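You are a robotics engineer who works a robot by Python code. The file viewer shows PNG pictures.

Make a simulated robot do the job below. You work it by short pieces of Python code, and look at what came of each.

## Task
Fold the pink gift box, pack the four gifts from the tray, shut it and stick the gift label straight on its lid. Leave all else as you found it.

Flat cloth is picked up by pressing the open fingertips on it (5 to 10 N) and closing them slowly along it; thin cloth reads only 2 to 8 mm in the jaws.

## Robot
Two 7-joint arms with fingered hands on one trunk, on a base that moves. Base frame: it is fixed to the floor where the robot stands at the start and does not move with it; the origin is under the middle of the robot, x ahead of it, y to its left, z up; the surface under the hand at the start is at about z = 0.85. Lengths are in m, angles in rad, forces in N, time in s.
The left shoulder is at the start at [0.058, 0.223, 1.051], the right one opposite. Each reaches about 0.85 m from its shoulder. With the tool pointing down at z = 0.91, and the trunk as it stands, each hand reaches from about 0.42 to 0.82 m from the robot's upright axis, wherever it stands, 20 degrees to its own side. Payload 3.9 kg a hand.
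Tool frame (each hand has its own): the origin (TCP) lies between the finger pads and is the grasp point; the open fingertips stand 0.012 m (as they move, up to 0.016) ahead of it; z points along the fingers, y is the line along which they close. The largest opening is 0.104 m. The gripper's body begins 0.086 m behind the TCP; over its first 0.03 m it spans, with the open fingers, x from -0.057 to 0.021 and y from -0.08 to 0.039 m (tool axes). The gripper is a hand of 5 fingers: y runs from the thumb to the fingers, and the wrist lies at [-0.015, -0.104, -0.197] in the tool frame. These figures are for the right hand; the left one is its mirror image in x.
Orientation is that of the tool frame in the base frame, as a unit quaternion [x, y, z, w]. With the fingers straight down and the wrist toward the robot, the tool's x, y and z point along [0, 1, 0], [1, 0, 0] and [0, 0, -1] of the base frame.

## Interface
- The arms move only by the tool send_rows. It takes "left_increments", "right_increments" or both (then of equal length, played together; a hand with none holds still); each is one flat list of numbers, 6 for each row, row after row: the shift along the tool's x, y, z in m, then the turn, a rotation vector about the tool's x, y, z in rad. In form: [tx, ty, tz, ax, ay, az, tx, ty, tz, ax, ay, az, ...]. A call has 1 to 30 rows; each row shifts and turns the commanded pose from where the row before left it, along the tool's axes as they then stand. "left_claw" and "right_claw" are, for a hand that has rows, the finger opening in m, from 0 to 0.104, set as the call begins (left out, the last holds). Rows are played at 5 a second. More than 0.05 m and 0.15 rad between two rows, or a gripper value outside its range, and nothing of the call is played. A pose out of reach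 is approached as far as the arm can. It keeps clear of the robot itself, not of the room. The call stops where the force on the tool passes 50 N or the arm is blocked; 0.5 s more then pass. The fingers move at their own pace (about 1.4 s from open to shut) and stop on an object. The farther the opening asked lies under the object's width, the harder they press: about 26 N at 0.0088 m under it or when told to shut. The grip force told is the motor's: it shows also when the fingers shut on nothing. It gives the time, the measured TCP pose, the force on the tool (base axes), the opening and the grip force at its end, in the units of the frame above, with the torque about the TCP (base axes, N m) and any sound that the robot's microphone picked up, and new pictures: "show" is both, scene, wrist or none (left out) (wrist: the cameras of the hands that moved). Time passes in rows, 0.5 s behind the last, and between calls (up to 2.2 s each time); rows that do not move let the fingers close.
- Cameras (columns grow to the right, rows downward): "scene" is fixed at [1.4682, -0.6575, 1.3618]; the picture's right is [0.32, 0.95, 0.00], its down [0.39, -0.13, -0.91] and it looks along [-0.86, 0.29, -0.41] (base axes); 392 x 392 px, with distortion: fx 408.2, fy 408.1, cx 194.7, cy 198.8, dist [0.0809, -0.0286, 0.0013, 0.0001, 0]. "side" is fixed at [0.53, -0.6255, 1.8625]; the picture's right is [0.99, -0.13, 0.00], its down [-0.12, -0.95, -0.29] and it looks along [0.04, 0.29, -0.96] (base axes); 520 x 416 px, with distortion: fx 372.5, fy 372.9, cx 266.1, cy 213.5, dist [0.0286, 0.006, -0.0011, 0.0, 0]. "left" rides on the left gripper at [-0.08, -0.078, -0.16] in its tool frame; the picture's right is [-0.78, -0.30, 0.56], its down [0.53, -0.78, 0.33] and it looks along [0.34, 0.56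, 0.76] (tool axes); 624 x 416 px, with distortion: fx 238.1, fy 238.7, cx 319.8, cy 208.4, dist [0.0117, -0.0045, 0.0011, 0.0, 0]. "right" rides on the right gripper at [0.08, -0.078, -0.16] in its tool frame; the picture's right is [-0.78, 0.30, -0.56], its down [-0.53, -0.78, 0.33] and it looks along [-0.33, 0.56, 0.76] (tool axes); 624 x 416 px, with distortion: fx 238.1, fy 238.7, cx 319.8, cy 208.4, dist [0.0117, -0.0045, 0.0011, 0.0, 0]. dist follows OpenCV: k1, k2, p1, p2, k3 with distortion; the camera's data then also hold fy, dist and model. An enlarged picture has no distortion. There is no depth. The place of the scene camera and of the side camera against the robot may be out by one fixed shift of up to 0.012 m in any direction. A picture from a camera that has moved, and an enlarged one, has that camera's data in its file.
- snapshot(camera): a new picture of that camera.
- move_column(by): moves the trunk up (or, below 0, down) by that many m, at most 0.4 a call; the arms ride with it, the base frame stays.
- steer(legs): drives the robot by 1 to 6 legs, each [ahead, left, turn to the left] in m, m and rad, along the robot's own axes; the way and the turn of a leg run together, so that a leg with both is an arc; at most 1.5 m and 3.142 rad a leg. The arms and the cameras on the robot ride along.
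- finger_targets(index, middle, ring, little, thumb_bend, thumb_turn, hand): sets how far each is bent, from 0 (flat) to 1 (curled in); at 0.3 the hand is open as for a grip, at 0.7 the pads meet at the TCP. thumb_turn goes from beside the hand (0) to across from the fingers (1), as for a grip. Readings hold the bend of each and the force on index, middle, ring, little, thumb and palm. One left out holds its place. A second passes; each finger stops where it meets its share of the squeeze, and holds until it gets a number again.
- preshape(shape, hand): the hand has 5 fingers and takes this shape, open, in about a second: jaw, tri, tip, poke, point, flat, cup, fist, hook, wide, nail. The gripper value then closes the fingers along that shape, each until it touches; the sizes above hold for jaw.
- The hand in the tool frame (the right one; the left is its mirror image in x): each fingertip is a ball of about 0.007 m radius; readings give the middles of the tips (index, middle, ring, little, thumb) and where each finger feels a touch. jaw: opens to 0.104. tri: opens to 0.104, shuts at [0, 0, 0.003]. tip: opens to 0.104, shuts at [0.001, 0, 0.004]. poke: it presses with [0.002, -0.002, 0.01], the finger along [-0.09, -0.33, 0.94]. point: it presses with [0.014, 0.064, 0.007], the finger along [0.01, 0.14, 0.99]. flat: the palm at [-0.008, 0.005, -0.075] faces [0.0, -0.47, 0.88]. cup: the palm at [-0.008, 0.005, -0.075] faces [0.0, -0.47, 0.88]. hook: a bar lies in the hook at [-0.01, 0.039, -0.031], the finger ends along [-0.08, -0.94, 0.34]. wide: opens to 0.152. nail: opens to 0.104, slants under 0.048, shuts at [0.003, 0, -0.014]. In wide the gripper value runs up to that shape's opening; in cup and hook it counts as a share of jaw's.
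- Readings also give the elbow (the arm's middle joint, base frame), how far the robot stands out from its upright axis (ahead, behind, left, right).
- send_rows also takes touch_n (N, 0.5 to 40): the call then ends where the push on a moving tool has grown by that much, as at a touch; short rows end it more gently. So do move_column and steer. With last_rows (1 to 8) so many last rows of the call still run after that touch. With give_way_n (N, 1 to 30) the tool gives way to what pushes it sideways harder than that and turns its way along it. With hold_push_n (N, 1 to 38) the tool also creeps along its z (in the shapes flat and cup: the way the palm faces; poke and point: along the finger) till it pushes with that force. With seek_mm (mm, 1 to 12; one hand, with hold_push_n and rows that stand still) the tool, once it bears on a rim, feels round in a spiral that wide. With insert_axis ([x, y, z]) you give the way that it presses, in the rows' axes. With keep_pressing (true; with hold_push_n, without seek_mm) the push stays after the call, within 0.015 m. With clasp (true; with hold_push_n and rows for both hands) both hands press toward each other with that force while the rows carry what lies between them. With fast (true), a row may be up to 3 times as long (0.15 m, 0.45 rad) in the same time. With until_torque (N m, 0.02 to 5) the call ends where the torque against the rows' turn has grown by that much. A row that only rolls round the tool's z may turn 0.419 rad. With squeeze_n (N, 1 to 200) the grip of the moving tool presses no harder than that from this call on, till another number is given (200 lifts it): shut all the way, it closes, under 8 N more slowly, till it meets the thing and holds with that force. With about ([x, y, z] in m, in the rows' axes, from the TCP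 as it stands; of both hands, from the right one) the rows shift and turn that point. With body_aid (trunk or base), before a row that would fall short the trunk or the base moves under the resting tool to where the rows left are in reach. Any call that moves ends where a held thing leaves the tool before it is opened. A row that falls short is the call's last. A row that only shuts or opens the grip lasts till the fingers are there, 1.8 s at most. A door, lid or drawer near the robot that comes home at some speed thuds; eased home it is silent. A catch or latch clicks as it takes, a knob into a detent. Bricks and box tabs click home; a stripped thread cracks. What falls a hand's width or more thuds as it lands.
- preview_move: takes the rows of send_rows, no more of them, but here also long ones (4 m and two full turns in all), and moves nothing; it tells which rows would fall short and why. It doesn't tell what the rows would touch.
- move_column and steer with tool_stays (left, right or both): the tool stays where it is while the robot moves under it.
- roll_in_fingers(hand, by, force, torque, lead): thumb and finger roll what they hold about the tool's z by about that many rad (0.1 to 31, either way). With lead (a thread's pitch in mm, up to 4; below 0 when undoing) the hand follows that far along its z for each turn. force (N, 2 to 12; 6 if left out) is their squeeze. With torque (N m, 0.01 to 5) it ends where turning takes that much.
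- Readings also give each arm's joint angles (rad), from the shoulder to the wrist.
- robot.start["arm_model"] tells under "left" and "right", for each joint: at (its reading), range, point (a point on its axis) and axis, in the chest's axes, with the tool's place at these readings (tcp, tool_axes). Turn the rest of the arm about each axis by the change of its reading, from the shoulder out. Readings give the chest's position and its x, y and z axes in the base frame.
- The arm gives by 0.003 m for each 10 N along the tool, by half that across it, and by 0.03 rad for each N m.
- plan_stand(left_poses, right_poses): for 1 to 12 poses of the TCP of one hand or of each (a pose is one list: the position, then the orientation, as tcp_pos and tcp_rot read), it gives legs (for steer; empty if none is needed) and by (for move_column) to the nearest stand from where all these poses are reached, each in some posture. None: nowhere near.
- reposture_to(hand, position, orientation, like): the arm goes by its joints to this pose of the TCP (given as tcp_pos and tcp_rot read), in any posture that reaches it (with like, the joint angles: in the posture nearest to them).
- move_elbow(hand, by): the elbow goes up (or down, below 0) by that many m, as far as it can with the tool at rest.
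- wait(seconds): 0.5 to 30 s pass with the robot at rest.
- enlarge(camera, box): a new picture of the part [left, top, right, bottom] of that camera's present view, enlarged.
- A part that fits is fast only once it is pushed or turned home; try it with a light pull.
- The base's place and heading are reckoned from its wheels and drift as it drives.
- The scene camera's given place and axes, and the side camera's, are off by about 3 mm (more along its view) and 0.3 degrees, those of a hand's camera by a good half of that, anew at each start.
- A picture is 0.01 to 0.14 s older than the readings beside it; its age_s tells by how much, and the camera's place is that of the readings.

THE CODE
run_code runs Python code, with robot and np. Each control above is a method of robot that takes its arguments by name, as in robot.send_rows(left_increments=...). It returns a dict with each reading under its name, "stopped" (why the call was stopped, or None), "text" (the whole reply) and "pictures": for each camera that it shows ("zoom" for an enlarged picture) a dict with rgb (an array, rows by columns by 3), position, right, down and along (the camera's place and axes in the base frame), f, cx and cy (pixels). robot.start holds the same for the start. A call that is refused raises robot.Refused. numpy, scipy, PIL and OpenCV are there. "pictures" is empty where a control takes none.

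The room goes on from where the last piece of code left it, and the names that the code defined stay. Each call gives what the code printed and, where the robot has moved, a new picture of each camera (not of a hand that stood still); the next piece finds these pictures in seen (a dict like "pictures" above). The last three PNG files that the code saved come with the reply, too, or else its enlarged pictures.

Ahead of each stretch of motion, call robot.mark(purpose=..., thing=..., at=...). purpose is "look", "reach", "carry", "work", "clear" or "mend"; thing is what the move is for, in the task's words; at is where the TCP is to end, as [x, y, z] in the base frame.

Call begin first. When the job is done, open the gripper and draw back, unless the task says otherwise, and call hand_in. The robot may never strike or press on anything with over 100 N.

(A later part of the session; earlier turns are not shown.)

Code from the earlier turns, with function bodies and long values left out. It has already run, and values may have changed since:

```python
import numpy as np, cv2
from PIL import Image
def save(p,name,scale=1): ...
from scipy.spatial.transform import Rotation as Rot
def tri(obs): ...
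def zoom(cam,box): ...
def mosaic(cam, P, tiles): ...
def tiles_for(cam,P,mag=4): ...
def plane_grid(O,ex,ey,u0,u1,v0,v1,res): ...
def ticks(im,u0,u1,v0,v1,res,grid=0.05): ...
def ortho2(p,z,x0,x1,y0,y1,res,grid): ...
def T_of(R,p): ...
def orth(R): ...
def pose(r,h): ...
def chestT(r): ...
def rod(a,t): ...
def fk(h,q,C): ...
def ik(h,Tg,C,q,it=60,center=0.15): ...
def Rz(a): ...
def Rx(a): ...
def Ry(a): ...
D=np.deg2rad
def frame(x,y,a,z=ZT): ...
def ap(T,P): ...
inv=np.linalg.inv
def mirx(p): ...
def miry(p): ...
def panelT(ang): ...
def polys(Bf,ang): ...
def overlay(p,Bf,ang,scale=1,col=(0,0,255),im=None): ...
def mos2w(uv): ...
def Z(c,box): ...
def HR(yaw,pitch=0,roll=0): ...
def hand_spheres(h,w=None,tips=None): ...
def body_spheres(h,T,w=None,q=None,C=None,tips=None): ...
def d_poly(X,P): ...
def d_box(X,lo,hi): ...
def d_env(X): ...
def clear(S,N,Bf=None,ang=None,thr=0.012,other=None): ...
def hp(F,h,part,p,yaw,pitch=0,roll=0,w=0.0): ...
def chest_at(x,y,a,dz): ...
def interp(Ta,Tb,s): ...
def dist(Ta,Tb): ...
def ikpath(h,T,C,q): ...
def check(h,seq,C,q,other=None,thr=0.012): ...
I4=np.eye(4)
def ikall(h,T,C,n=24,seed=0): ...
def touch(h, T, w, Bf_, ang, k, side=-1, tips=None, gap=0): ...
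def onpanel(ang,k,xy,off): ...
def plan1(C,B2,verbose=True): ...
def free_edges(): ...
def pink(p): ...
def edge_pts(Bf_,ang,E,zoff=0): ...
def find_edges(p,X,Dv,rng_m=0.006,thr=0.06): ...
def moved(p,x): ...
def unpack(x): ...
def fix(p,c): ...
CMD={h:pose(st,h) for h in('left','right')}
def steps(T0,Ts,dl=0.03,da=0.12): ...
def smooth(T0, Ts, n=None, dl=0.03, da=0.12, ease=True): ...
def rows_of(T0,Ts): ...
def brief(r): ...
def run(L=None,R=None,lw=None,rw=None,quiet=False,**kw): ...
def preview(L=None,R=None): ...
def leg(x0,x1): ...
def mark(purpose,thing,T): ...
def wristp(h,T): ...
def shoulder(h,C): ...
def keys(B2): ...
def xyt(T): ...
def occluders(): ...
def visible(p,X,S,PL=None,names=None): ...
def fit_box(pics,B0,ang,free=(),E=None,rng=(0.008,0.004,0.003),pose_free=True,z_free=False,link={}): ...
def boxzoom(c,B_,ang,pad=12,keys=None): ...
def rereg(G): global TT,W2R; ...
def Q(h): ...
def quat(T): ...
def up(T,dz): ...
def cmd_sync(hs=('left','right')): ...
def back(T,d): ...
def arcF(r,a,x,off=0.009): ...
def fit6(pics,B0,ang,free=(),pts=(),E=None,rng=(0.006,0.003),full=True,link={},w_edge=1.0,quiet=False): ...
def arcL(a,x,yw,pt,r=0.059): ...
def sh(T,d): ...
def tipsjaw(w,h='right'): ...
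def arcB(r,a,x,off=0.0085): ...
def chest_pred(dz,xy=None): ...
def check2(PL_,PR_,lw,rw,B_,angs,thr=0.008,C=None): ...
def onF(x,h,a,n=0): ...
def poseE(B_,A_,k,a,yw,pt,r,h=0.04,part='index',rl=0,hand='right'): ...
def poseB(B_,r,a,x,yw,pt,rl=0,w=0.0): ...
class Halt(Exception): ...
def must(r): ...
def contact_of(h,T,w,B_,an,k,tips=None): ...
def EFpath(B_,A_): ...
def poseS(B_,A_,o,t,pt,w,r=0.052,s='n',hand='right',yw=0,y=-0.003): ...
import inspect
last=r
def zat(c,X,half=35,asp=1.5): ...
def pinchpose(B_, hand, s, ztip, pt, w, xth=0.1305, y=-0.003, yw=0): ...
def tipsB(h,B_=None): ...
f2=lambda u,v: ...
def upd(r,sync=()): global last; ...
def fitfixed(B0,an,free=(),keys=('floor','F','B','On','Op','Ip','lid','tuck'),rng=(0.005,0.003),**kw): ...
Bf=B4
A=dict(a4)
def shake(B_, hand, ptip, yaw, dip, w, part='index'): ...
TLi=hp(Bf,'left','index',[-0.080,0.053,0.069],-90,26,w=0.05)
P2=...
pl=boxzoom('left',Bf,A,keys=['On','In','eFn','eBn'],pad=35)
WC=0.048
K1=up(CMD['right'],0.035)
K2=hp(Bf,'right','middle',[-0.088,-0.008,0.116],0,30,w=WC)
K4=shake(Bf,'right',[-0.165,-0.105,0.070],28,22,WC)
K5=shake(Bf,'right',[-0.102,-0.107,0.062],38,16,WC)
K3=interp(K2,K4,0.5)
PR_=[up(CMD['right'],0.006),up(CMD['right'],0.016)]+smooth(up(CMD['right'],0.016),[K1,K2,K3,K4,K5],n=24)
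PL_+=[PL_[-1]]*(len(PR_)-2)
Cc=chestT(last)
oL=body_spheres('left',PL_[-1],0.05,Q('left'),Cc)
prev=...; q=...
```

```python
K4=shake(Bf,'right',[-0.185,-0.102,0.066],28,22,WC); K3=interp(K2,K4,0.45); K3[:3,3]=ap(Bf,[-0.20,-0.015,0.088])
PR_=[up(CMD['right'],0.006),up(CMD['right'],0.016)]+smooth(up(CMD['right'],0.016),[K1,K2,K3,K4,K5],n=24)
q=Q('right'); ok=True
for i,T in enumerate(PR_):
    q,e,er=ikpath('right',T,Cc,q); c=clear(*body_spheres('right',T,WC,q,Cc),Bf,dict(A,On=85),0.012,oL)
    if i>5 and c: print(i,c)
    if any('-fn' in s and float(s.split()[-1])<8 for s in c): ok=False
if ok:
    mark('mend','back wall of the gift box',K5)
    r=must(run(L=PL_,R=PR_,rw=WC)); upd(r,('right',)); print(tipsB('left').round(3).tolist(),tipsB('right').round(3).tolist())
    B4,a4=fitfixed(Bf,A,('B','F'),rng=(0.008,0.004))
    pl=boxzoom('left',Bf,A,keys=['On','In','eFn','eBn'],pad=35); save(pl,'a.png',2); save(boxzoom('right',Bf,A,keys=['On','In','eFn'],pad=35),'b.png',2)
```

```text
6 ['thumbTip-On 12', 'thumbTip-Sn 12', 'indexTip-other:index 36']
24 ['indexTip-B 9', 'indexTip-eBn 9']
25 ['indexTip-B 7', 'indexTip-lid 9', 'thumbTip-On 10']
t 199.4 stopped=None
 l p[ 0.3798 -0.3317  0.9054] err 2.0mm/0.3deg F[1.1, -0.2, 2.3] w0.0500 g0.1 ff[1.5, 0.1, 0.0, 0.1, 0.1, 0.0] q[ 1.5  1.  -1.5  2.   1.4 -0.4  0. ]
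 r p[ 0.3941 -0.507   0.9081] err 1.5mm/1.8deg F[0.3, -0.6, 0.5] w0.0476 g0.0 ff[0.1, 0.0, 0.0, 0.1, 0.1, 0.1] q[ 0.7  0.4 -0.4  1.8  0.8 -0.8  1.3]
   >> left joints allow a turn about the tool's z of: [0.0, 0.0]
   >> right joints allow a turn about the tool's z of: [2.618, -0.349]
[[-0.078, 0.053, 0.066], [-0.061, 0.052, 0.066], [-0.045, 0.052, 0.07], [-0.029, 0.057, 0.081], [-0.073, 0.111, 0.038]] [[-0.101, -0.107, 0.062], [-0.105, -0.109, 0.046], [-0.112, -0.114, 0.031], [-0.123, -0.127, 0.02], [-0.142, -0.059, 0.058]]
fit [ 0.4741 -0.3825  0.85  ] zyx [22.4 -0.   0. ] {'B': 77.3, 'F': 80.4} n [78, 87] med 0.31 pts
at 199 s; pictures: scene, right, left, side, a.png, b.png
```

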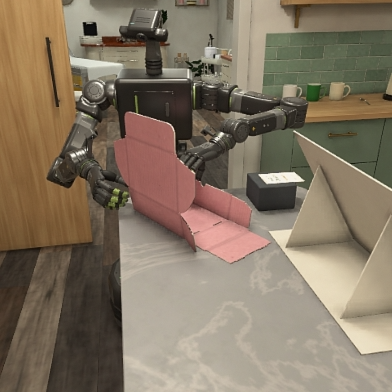

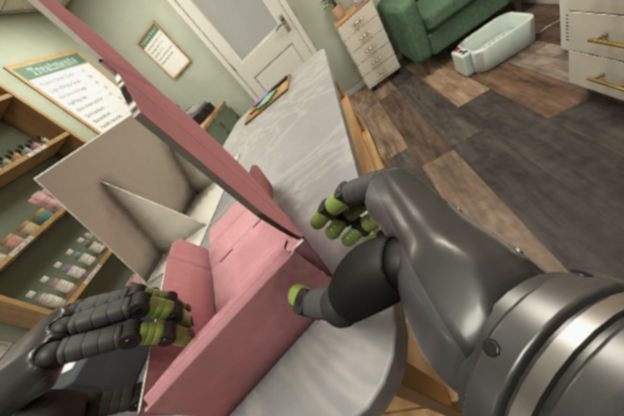

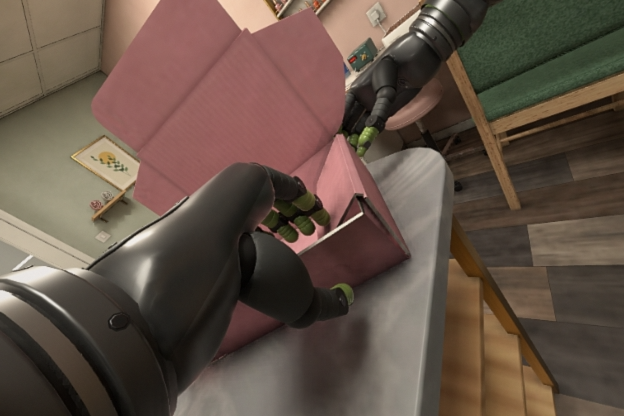

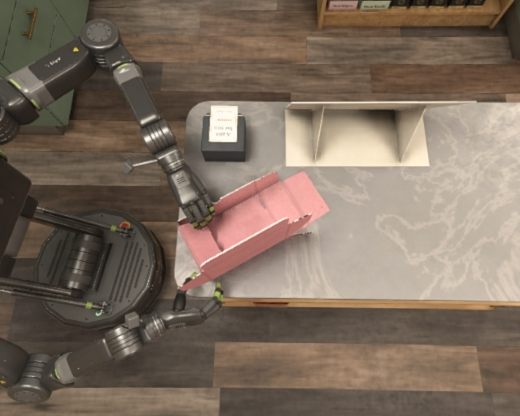

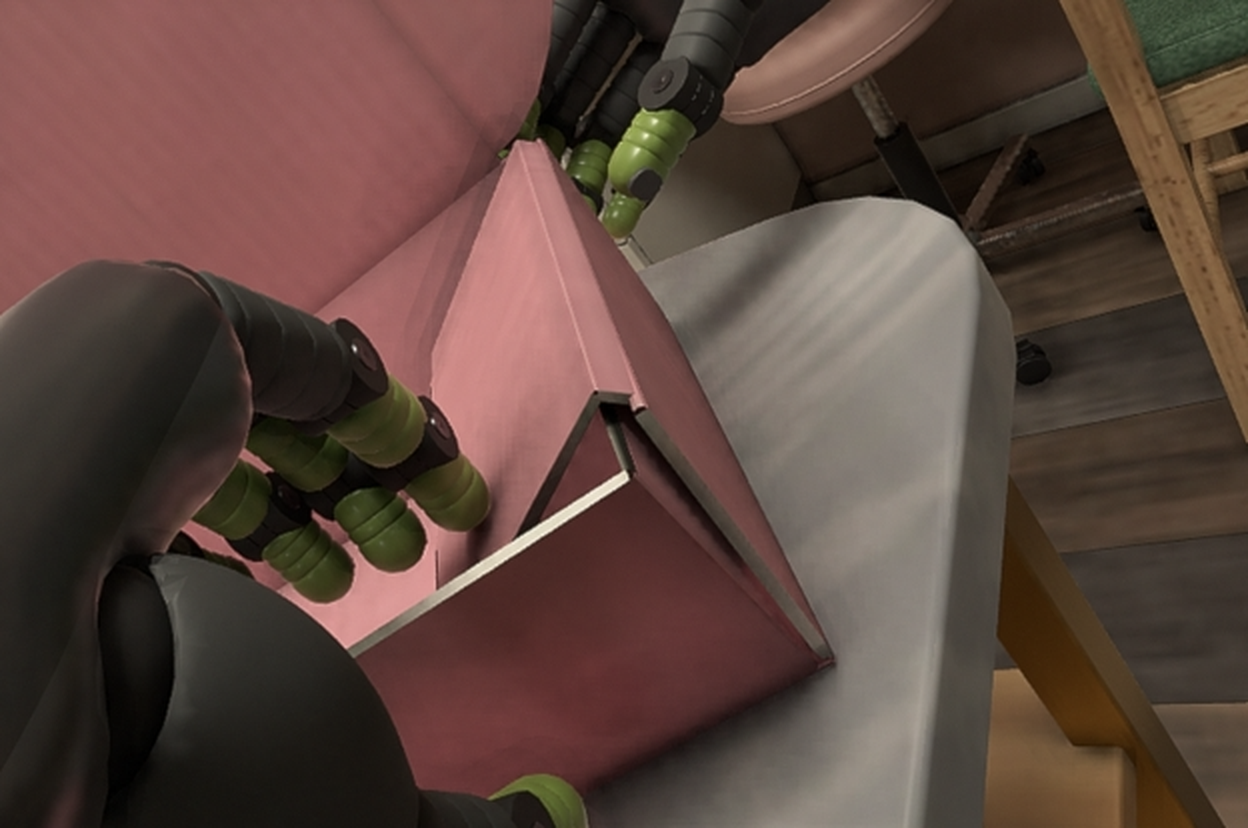

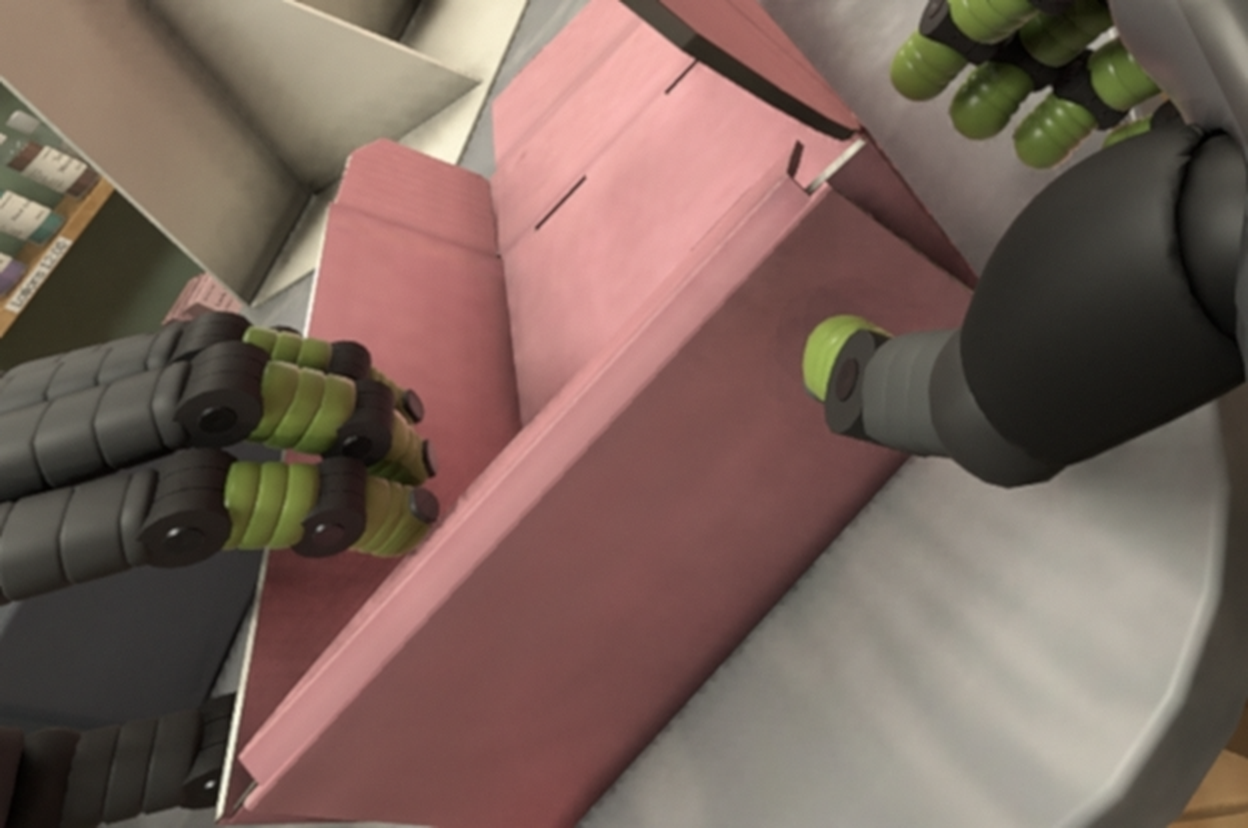

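```python
A.update(F=80.4,B=77.3,On=87,Sn=42,In=82)
pl=boxzoom('left',B4,A,keys=['On','In','eFn','eBn','F'],pad=15); pr=boxzoom('right',B4,A,keys=['On','In','F','B'],pad=15)
B5,a5=fit6([pl,pr,boxzoom('side',B4,A,pad=5),boxzoom('scene',B4,A,pad=5)],B4,A,free=('B','F','On'),full=False,rng=(0.004,0.003))
Bf=B5; A=a5; print(tipsB('left').round(4).tolist(),tipsB('right').round(4).tolist())
K6=shake(Bf,'right',[-0.0905,-0.0857,0.062],40,16,WC); print(ap(inv(Bf)@K6,last['right_fingertips']).round(4).tolist())
tl=tipsB('left'); dy=0.0868-tl[4,1]
L1=sh(CMD['left'],Bf[:3,:3]@np.array([0,dy,0])); 
PR_=[interp(CMD['right'],K6,s) for s in (0.25,0.5,0.7,0.88,1,1)]
PL_=[interp(CMD['left'],L1,s) for s in (0.3,0.58,0.76,0.9,1,1)]
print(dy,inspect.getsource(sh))
```

```text
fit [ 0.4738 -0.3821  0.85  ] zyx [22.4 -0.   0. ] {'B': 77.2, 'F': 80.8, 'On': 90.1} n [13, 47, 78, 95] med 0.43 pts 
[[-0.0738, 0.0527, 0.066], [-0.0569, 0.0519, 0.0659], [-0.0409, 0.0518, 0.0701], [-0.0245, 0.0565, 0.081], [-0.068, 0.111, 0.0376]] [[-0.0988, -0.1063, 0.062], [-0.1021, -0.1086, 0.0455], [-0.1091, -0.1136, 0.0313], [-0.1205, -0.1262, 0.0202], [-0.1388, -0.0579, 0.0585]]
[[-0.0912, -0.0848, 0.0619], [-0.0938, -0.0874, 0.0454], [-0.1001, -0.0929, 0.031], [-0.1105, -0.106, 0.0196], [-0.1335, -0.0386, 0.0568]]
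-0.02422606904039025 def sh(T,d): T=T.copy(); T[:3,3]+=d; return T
at 199 s; pictures: 489_zoom.png, 491_zoom.png, 493_zoom.png
```

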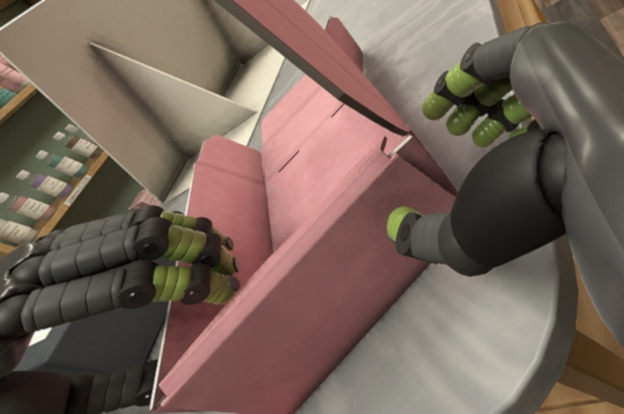

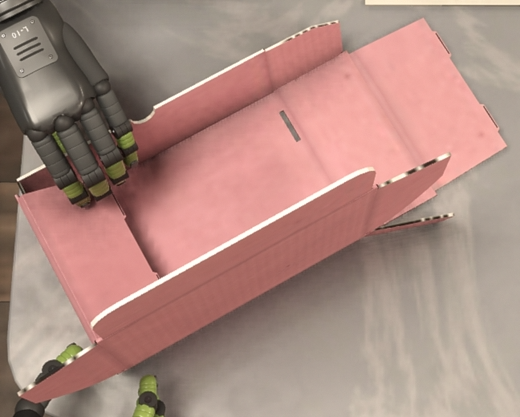

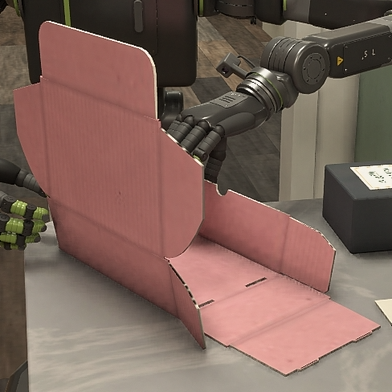

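```python
dB=lambda v:Bf[:3,:3]@np.array(v,float)
K6=sh(K6,dB([0.003,-0.0005,0])); L1=sh(CMD['left'],dB([-0.003,dy,0])); L2=sh(L1,dB([-0.004,0,-0.008]))
PR_=[interp(CMD['right'],K6,s) for s in (0.3,0.55,0.75,0.9,1,1,1)]
PL_=[interp(CMD['left'],L1,s) for s in (0.2,0.5,0.75,0.9,1)]+[interp(L1,L2,0.5),L2]
mark('work','long walls and near inner wall of the gift box',L2)
r=must(run(L=PL_,R=PR_)); 
A.update(F=89,B=89,On=90,Sn=60,In=78)
B4,a4=fitfixed(Bf,A,('B','F','lid'),rng=(0.012,0.006,0.003)); print(tipsB('left',B4).round(3).tolist(),tipsB('right',B4).round(3).tolist())
pl=boxzoom('left',Bf,A,keys=['On','In','eFn','eBn'],pad=35); save(pl,'a.png',2); save(boxzoom('right',Bf,A,keys=['On','In','eFn'],pad=35),'b.png',2)
```

```text
t 201.3 stopped=None
 l p[ 0.3831 -0.3576  0.8996] err 3.9mm/0.6deg F[0.6, 3.2, 4.4] w0.0505 g0.1 ff[4.4, 0.1, 0.1, 0.1, 0.9, 0.1] q[ 1.5  1.  -1.5  1.9  1.3 -0.4  0.1]
 r p[ 0.3953 -0.4863  0.9055] err 2.1mm/0.2deg F[-0.6, -3.4, 0.2] w0.0482 g0.1 ff[3.0, 0.0, 0.0, 0.0, 0.0, 0.0] q[ 0.7  0.4 -0.5  1.8  0.8 -0.7  1.2]
   >> left joints allow a turn about the tool's z of: [0.0, 0.0]
   >> right joints allow a turn about the tool's z of: [2.618, -0.349]
fit [ 0.4739 -0.3853  0.85  ] zyx [23.7 -0.   0. ] {'B': 88.2, 'F': 80.4, 'lid': 11.6} n [80, 92] med 0.30 pts 
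[[-0.078, 0.031, 0.061], [-0.062, 0.031, 0.06], [-0.046, 0.031, 0.065], [-0.03, 0.035, 0.075], [-0.072, 0.09, 0.032]] [[-0.088, -0.082, 0.06], [-0.092, -0.084, 0.044], [-0.099, -0.089, 0.029], [-0.109, -0.102, 0.018], [-0.131, -0.034, 0.055]]
at 201 s; pictures: scene, right, left, side, a.png, b.png
```

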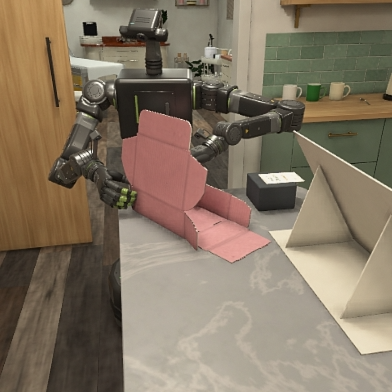

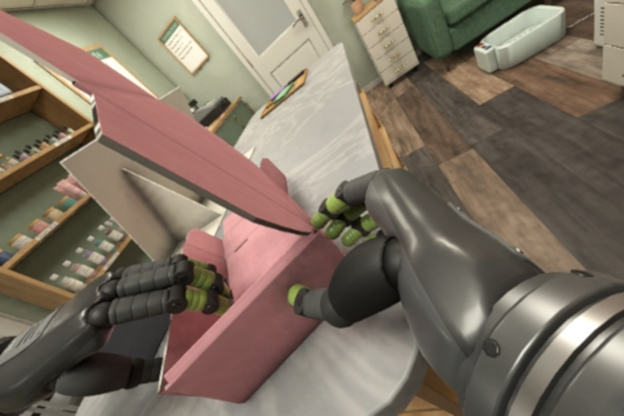

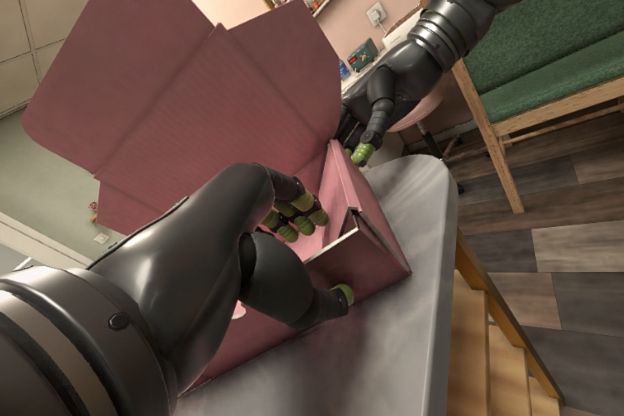

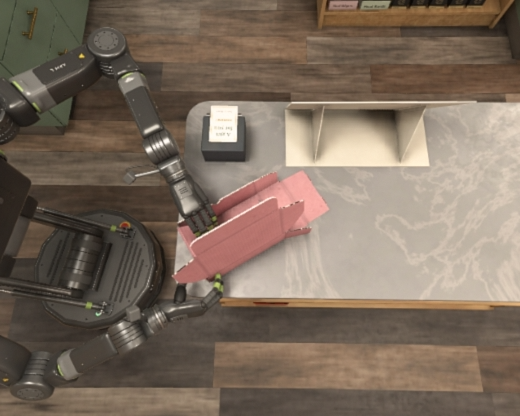

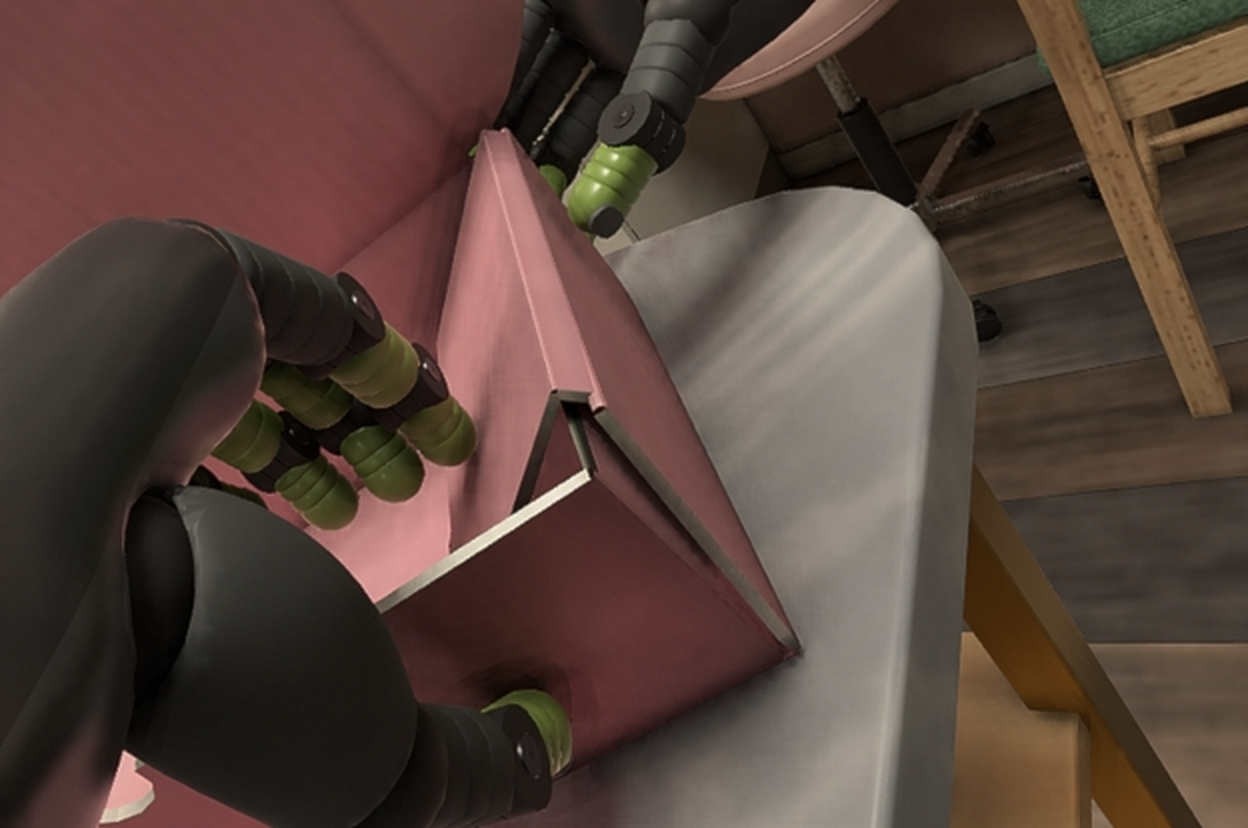

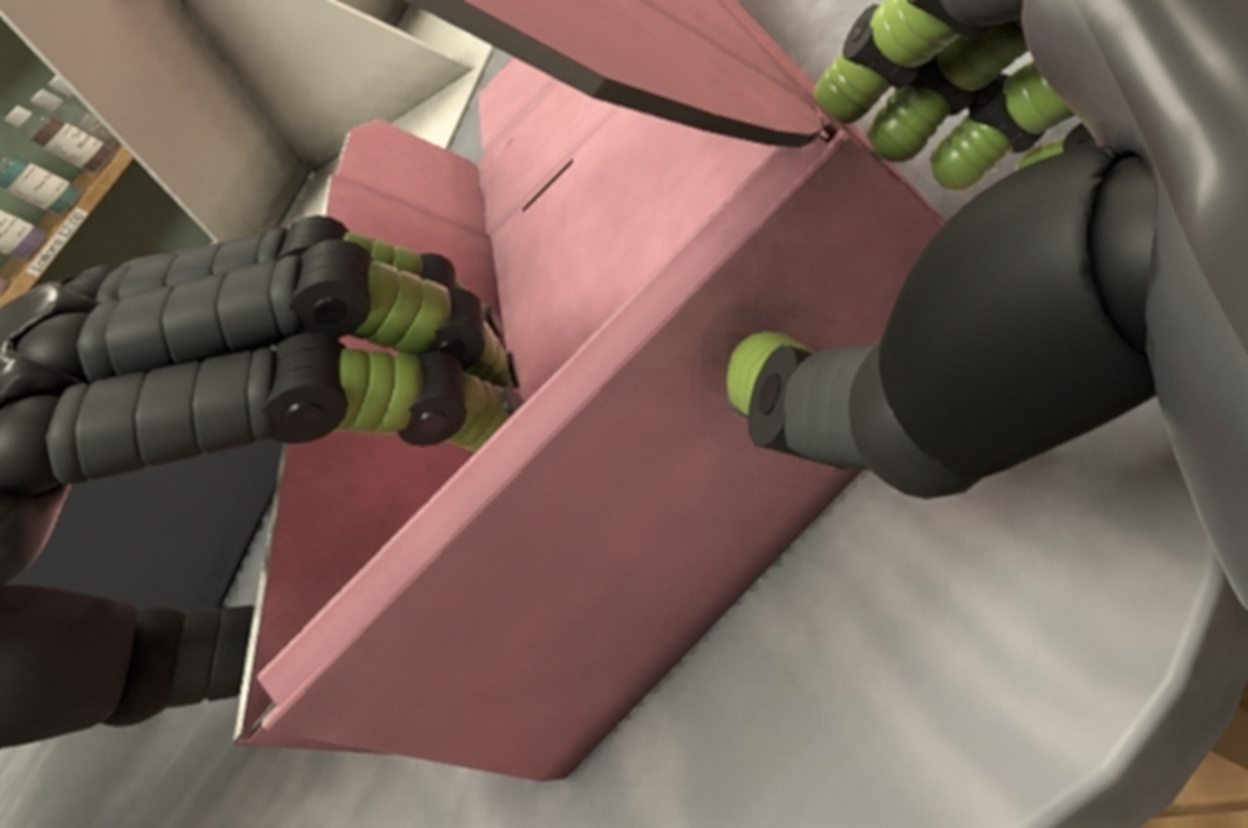

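```python
Bf=B4; A=a4
def lpose(x,z,pt,w,yth=0.082):
    T=hp(I4,'left','index',[x,0,z],-90,pt,w=w); T[1,3]+=yth-ap(T,tipsjaw(w,'left')[4])[1]; return Bf@T
w=0.040
PL_=[lpose(-0.078,0.060,22,w,0.081),lpose(-0.079,0.058,18,w,0.081),lpose(-0.081,0.053,14,w,0.081),lpose(-0.083,0.048,11,w,0.081),lpose(-0.086,0.043,8,w,0.081)]
Cc=chestT(last); q=Q('left')
for T in PL_:
    q,e,er=ikpath('left',T,Cc,q); print(e,q.round(1),ap(inv(Bf)@T,tipsjaw(w,'left'))[[0,4]].round(3).tolist(),clear(*body_spheres('left',T,w,q,Cc),Bf,dict(A,F=89,Sn=75,In=80),0.008))
r=must(run(L=PL_,lw=w))
A.update(F=88,Sn=75,In=80)
B4,a4=fitfixed(Bf,A,('B','F','lid'),rng=(0.01,0.006,0.003)); print(tipsB('left',B4).round(3).tolist(),tipsB('right',B4).round(3).tolist())
pl=boxzoom('left',Bf,A,keys=['On','In','eFn','eBn'],pad=35); save(pl,'a.png',2)
```

```text
2.482534153247273e-16 [ 1.5  0.9 -1.5  1.9  1.3 -0.6  0.2] [[-0.078, 0.03, 0.06], [-0.072, 0.081, 0.04]] ['thumbTip-F -6']
1.9229626863835638e-16 [ 1.6  0.9 -1.4  1.9  1.3 -0.7  0.2] [[-0.079, 0.028, 0.058], [-0.073, 0.081, 0.042]] ['thumbTip-F -6']
5.551115123125783e-17 [ 1.6  0.8 -1.4  1.8  1.3 -0.8  0.2] [[-0.081, 0.027, 0.053], [-0.075, 0.081, 0.041]] ['thumbTip-F -6']
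2.7194799110210365e-16 [ 1.6  0.8 -1.4  1.8  1.4 -0.8  0.2] [[-0.083, 0.027, 0.048], [-0.077, 0.081, 0.038]] ['thumbTip-F -6', 'indexTip-In 5']
2.2887833992611187e-16 [ 1.6  0.8 -1.4  1.8  1.4 -0.9  0.2] [[-0.086, 0.026, 0.043], [-0.08, 0.081, 0.036]] ['thumbTip-F -6', 'indexTip-In 0']
t 202.9 stopped=None
 l p[ 0.3841 -0.3676  0.8953] err 5.8mm/1.4deg F[0.0, 9.2, 7.0] w0.0354 g2.6 ff[12.9, 0.1, 0.0, 0.0, 6.0, 0.0] q[ 1.7  0.8 -1.5  1.8  1.4 -0.8  0.2]
 r p[ 0.3961 -0.4934  0.9071] err 8.4mm/0.7deg F[1.9, -11.3, -0.7] w0.0487 g0.1 ff[8.3, 2.7, 0.1, 0.0, 0.0, 0.1] q[ 0.7  0.4 -0.5  1.8  0.8 -0.7  1.2]
   >> left joints allow a turn about the tool's z of: [2.967, -2.793]
fit [ 0.4702 -0.3911  0.85  ] zyx [27.5 -0.   0. ] {'B': 88.4, 'F': 80.3, 'lid': 10.4} n [81, 84] med 0.43 pts 
[[-0.071, 0.042, 0.046], [-0.056, 0.036, 0.045], [-0.04, 0.037, 0.048], [-0.024, 0.037, 0.06], [-0.068, 0.091, 0.036]] [[-0.091, -0.081, 0.062], [-0.094, -0.082, 0.045], [-0.101, -0.086, 0.031], [-0.113, -0.098, 0.019], [-0.129, -0.028, 0.057]]
at 203 s; pictures: scene, right, left, side, a.png
```

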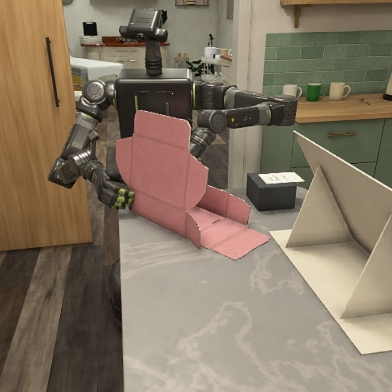

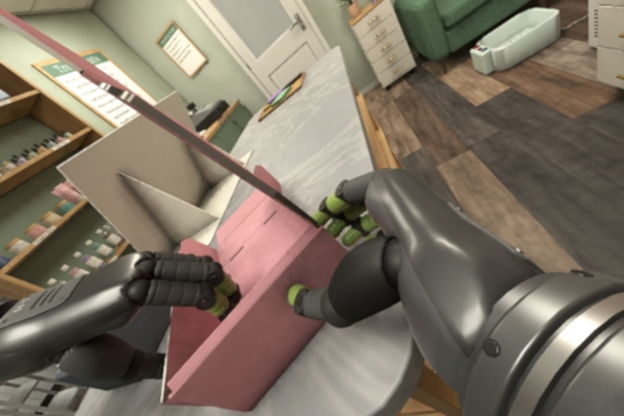

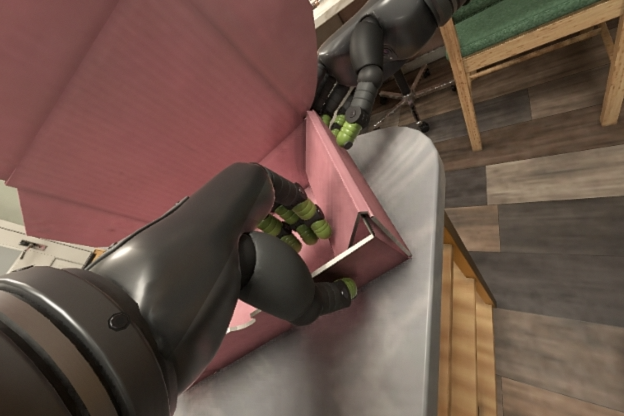

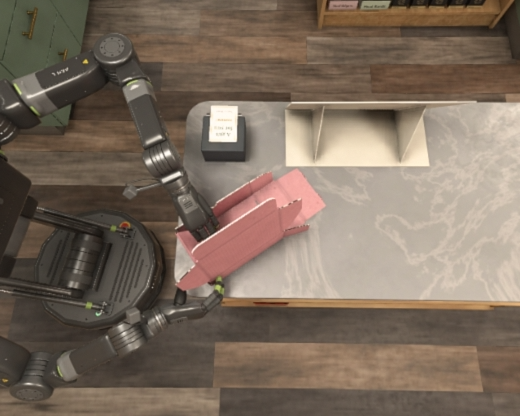

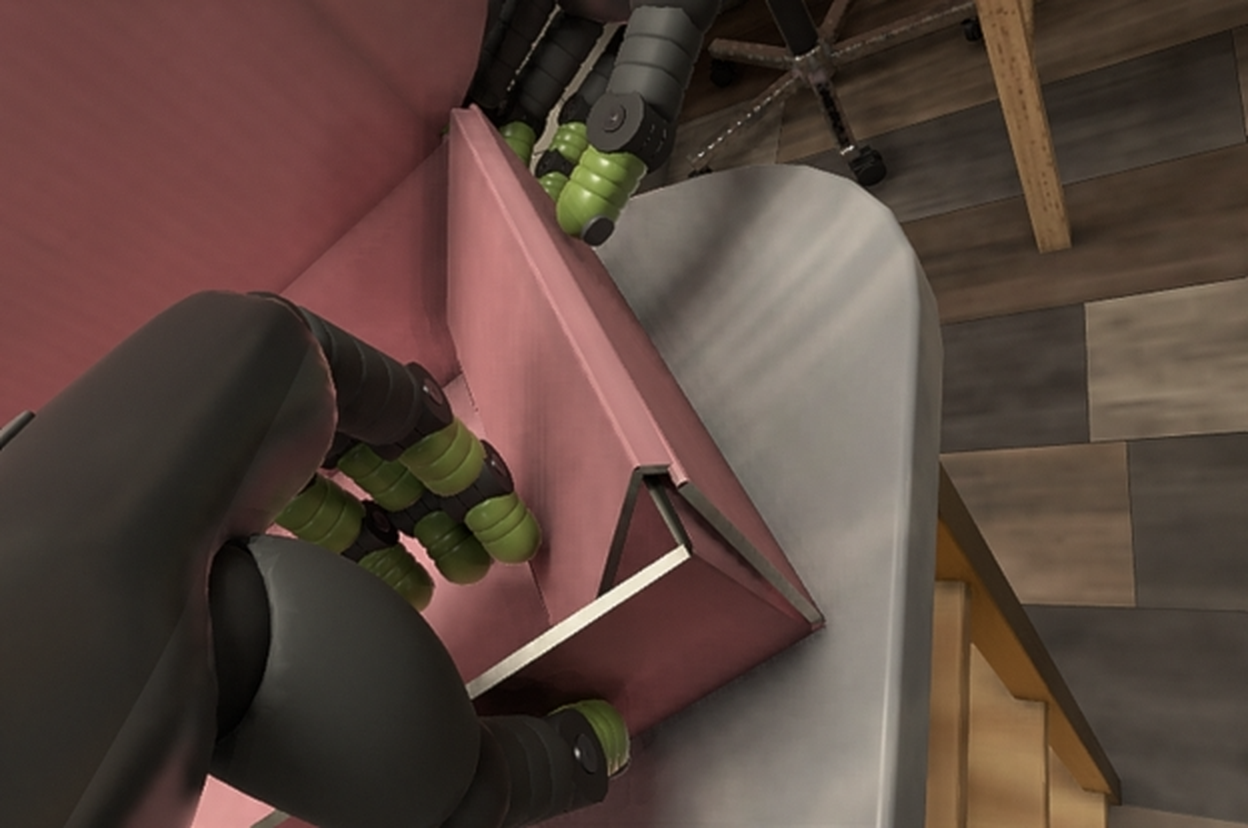

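```python
Bf=B4; A=a4
def rot_about(T,p,axis,deg):
    R=Rot.from_rotvec(np.array(axis)/np.linalg.norm(axis)*D(deg)).as_matrix(); return T_of(R,p-R@p)@T
T0=CMD['left']; pth=ap(T0,tipsjaw(0.04,'left')[4]); axx=-T0[:3,0]
Tt=rot_about(T0,pth,T0[:3,0],15); 
if ap(Tt,tipsjaw(0.04,'left')[0])[2]<ap(T0,tipsjaw(0.04,'left')[0])[2]: Tt=rot_about(T0,pth,T0[:3,0],-15)
print(ap(inv(Bf)@T0,tipsjaw(0.04,'left'))[[0,4]].round(3),ap(inv(Bf)@Tt,tipsjaw(0.04,'left'))[[0,4]].round(3))
Tt=sh(Tt,dB([0.003,0,0]))
mark('mend','front wall of the gift box',Tt)
r=must(run(L=[interp(T0,Tt,s) for s in (0.3,0.6,0.85,1)]))
B4,a4=fitfixed(Bf,dict(A,F=85),('B','F','lid'),rng=(0.01,0.006,0.003)); print(tipsB('left',B4).round(3).tolist(),tipsB('right',B4).round(3).tolist())
pl=boxzoom('left',Bf,A,keys=['On','In','eFn','eBn'],pad=35); save(pl,'a.png',2)
```

```text
[[-0.078  0.036  0.043]
 [-0.068  0.09   0.036]] [[-0.078  0.039  0.057]
 [-0.068  0.09   0.036]]
t 204.3 stopped=None
 l p[ 0.3818 -0.3639  0.8991] err 1.3mm/0.2deg F[-1.8, 6.2, 1.1] w0.0383 g2.8 ff[1.1, 0.0, 0.0, 0.1, 5.7, 0.0] q[ 1.5  0.9 -1.5  1.9  1.2 -0.5  0.3]
 r p[ 0.395  -0.4882  0.9067] err 3.3mm/0.2deg F[1.6, -6.6, 1.2] w0.0477 g0.2 ff[6.0, 0.0, 0.1, 0.0, 0.5, 0.0] q[ 0.7  0.4 -0.5  1.8  0.8 -0.7  1.2]
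   >> left joints allow a turn about the tool's z of: [0.0, -2.618]
fit [ 0.4674 -0.3862  0.85  ] zyx [26.7 -0.   0. ] {'B': 88.8, 'F': 90.7, 'lid': 9.6} n [83, 86] med 0.49 pts 
[[-0.073, 0.036, 0.056], [-0.056, 0.035, 0.054], [-0.041, 0.036, 0.057], [-0.024, 0.039, 0.069], [-0.067, 0.084, 0.034]] [[-0.089, -0.08, 0.06], [-0.091, -0.084, 0.045], [-0.098, -0.088, 0.031], [-0.109, -0.1, 0.019], [-0.127, -0.031, 0.055]]
at 204 s; pictures: scene, right, left, side, a.png
```

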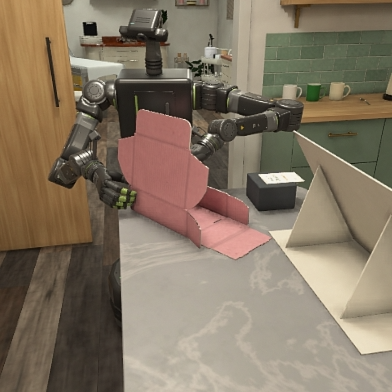

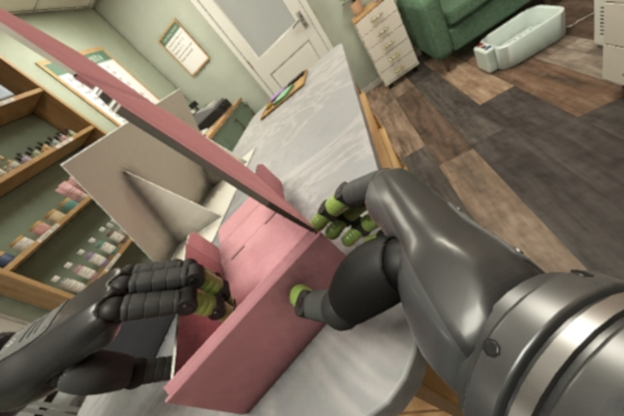

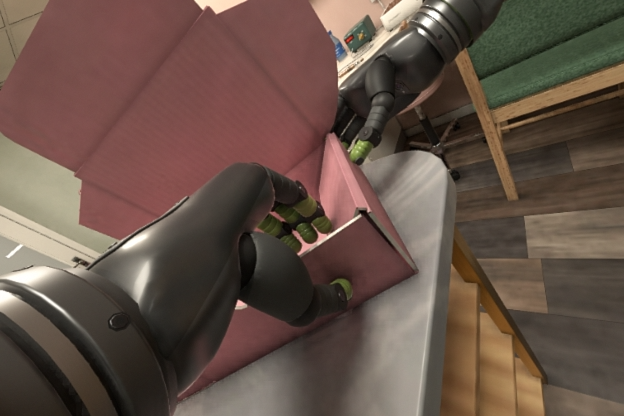

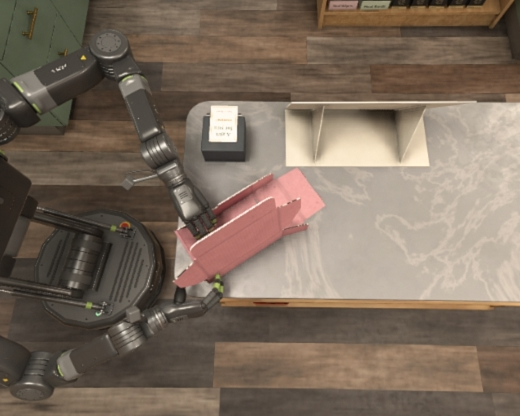

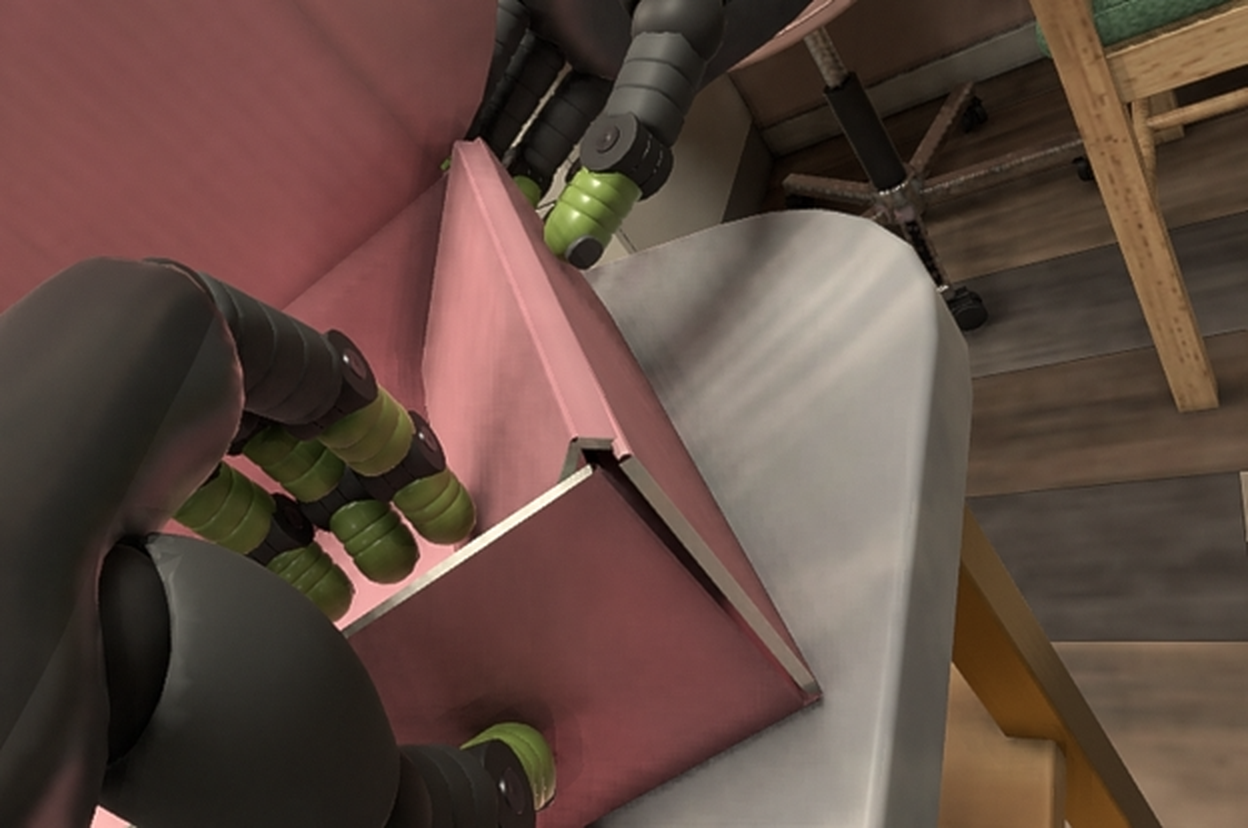

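```python
Bf=B4; A=a4
T0=CMD['left']; tj=tipsjaw(0.04,'left'); pthB=ap(inv(Bf)@T0,tj[4]); print(pthB)
Rb=(inv(Bf)@T0)[:3,:3]; print('yaw',np.rad2deg(np.arctan2(Rb[1,1],Rb[0,1])),'pitch',np.rad2deg(np.arcsin(Rb[2,1])))
def thpose(yaw,pt,lean):
    R=HR(yaw,pt,0)@Rot.from_rotvec([0,D(lean),0]).as_matrix(); return Bf@T_of(R,pthB-R@tj[4])
Cc=chestT(last); q=Q('left'); oR=body_spheres('right',pose(last,'right'),None,Q('right'),Cc,tips=last['right_fingertips'])
for sgn in (1,-1):
    T=thpose(-122,0,15*sgn); print(sgn,ap(inv(Bf)@T,[0,0,-0.1]).round(3))
KL=[(-95,14,0),(-98,6,3),(-103,1,7),(-110,-1,11),(-117,-2,14),(-123,-2,16)]
sg_=1 if ap(inv(Bf)@thpose(-122,0,15),[0,0,-0.1])[0]>ap(inv(Bf)@thpose(-122,0,-15),[0,0,-0.1])[0] else -1
for (yw,pt,ln),t in zip(KL,(140,150,158,166,174,180)):
    T=thpose(yw,pt,ln*sg_); q,e,er=ikpath('left',T,Cc,q); print(t,'ik %.0f'%(e*1000),q.round(1),ap(inv(Bf)@T,tj)[[0,1,2]].round(3).tolist(),clear(*body_spheres('left',T,0.04,q,Cc),Bf,dict(A,Sn=t/2,In=t/2,On=90),0.008,oR))
```

```text
[-0.0663983   0.08297328  0.03633673]
yaw -93.0095741891494 pitch 23.000005713840828
1 [-0.103  0.074  0.135]
-1 [-0.058  0.046  0.135]
140 ik 0 [ 1.6  0.8 -1.5  1.8  1.4 -0.7  0.2] [[-0.077, 0.03, 0.049], [-0.06, 0.028, 0.048], [-0.043, 0.027, 0.052]] ['thumbTip-F -3', 'indexTip-In -1']
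150 ik 0 [ 1.7  0.8 -1.5  1.7  1.6 -0.9  0. ] [[-0.08, 0.03, 0.041], [-0.063, 0.027, 0.04], [-0.046, 0.024, 0.043]] ['thumbTip-F -3', 'indexTip-In 1']
158 ik 0 [ 1.6  0.7 -1.5  1.6  1.7 -1.  -0.2] [[-0.085, 0.031, 0.037], [-0.068, 0.027, 0.034], [-0.052, 0.022, 0.036]] ['thumb-F -5', 'indexTip-In 2']
166 ik 0 [ 1.6  0.6 -1.4  1.4  1.9 -1.1 -0.3] [[-0.091, 0.033, 0.036], [-0.075, 0.028, 0.032], [-0.059, 0.021, 0.032]] ['thumb-F -8', 'indexTip-In 2']
174 ik 0 [ 1.6  0.6 -1.4  1.3  1.9 -1.3 -0.5] [[-0.097, 0.037, 0.035], [-0.082, 0.029, 0.03], [-0.067, 0.021, 0.03]] ['thumb-F -10', 'index-Sn 4', 'index-In 2']
180 ik 0 [ 1.6  0.5 -1.3  1.2  2.  -1.4 -0.6] [[-0.101, 0.04, 0.035], [-0.088, 0.031, 0.03], [-0.074, 0.021, 0.029]] ['thumb-F -11', 'index-eFn 3', 'index-On 5', 'index-Sn -1', 'index-In -2', 'middle-other:thumbTip 39']
at 204 s; pictures: none, as the robot has not moved
```

```python
from scipy.optimize import brentq
def thpose(ix,zth,tx,ty,yth=None):
    zt=-np.array([np.tan(D(tx)),np.tan(D(ty)),1]); zt/=np.linalg.norm(zt); pt=np.array([pthB[0],pthB[1] if yth is None else yth,zth])
    def mk(yw):
        y=np.array([np.cos(D(yw)),np.sin(D(yw)),0]); y-=zt*(y@zt); y/=np.linalg.norm(y); R=np.c_[np.cross(y,zt),y,zt]; return T_of(R,pt-R@tj[4])
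    yw=brentq(lambda a:ap(mk(a),tj[0])[0]-ix,-150,-70); return Bf@mk(yw)
KL=[(-0.077,0.033,2,15),(-0.080,0.029,5,10),(-0.085,0.026,8,7),(-0.091,0.024,11,6),(-0.097,0.024,13,6),(-0.103,0.024,15,6)]
q=Q('left'); TK=[]
for k,t in zip(KL,(140,150,158,166,174,180)):
    T=thpose(*k); TK.append(T); q,e,er=ikpath('left',T,Cc,q); print(t,'ik %.0f'%(e*1000),q.round(1),ap(inv(Bf)@T,tj)[[0,1,2]].round(3).tolist(),clear(*body_spheres('left',T,0.04,q,Cc),Bf,dict(A,Sn=t/2,In=t/2,On=90),0.008,oR))
mark('work','near inner wall of the gift box',TK[-1])
r=must(run(L=smooth(CMD['left'],TK[:4],n=7)))
B4,a4=fitfixed(Bf,dict(A,Sn=80,In=85),('B','F','lid'),rng=(0.006,0.003)); print(tipsB('left',B4).round(3).tolist(),tipsB('right',B4).round(3).tolist())
pl=boxzoom('left',Bf,A,keys=['On','In','eFn','eBn'],pad=35); save(pl,'a.png',2)
```

```text
140 ik 0 [ 1.6  0.9 -1.5  1.8  1.4 -0.7  0.1] [[-0.077, 0.03, 0.046], [-0.06, 0.029, 0.046], [-0.043, 0.027, 0.05]] ['thumbTip-F -3', 'indexTip-In -2']
150 ik 0 [ 1.6  0.8 -1.5  1.7  1.6 -0.8 -0. ] [[-0.08, 0.03, 0.038], [-0.063, 0.028, 0.037], [-0.046, 0.025, 0.04]] ['thumbTip-F -3', 'indexTip-In -0']
158 ik 0 [ 1.6  0.8 -1.4  1.6  1.7 -0.9 -0.2] [[-0.085, 0.031, 0.034], [-0.069, 0.027, 0.032], [-0.052, 0.023, 0.034]] ['thumbTip-F -3', 'indexTip-In 0']
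166 ik 0 [ 1.5  0.7 -1.4  1.6  1.9 -0.9 -0.4] [[-0.091, 0.034, 0.033], [-0.075, 0.028, 0.03], [-0.059, 0.021, 0.032]] ['thumbTip-F -3', 'indexTip-In 1']
174 ik 0 [ 1.5  0.7 -1.3  1.5  2.  -1.  -0.6] [[-0.097, 0.038, 0.035], [-0.082, 0.03, 0.032], [-0.067, 0.021, 0.033]] ['thumbTip-F -3', 'index-Sn 4', 'indexTip-In 2']
180 ik 0 [ 1.4  0.7 -1.2  1.4  2.1 -1.2 -0.8] [[-0.103, 0.044, 0.037], [-0.09, 0.033, 0.034], [-0.076, 0.022, 0.036]] ['thumbTip-F -3', 'index-eFn 3', 'index-On 5', 'index-Sn -2', 'index-In -2']
t 206.2 stopped=None
 l p[ 0.3756 -0.3698  0.8815] err 2.2mm/0.1deg F[0.5, 4.5, 2.2] w0.0406 g4.6 ff[1.9, 0.0, 0.0, 0.0, 5.0, 0.0] q[ 1.6  0.7 -1.4  1.6  1.9 -0.9 -0.5]
 r p[ 0.3948 -0.4877  0.9067] err 2.8mm/0.2deg F[-0.1, -3.9, 0.1] w0.0482 g0.1 ff[4.3, 0.0, 0.1, 0.1, 0.2, 0.1] q[ 0.7  0.4 -0.5  1.8  0.8 -0.7  1.2]
   >> left joints allow a turn about the tool's z of: [2.269, -3.491]
fit [ 0.4673 -0.3853  0.85  ] zyx [26.6 -0.   0. ] {'B': 89.1, 'F': 90.9, 'lid': 9.4} n [85, 86] med 0.33 pts 
[[-0.088, 0.032, 0.033], [-0.075, 0.028, 0.031], [-0.058, 0.025, 0.031], [-0.041, 0.018, 0.041], [-0.066, 0.084, 0.024]] [[-0.088, -0.08, 0.061], [-0.091, -0.084, 0.045], [-0.098, -0.088, 0.031], [-0.109, -0.1, 0.019], [-0.127, -0.031, 0.056]]
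at 206 s; pictures: scene, left, side, a.png
```

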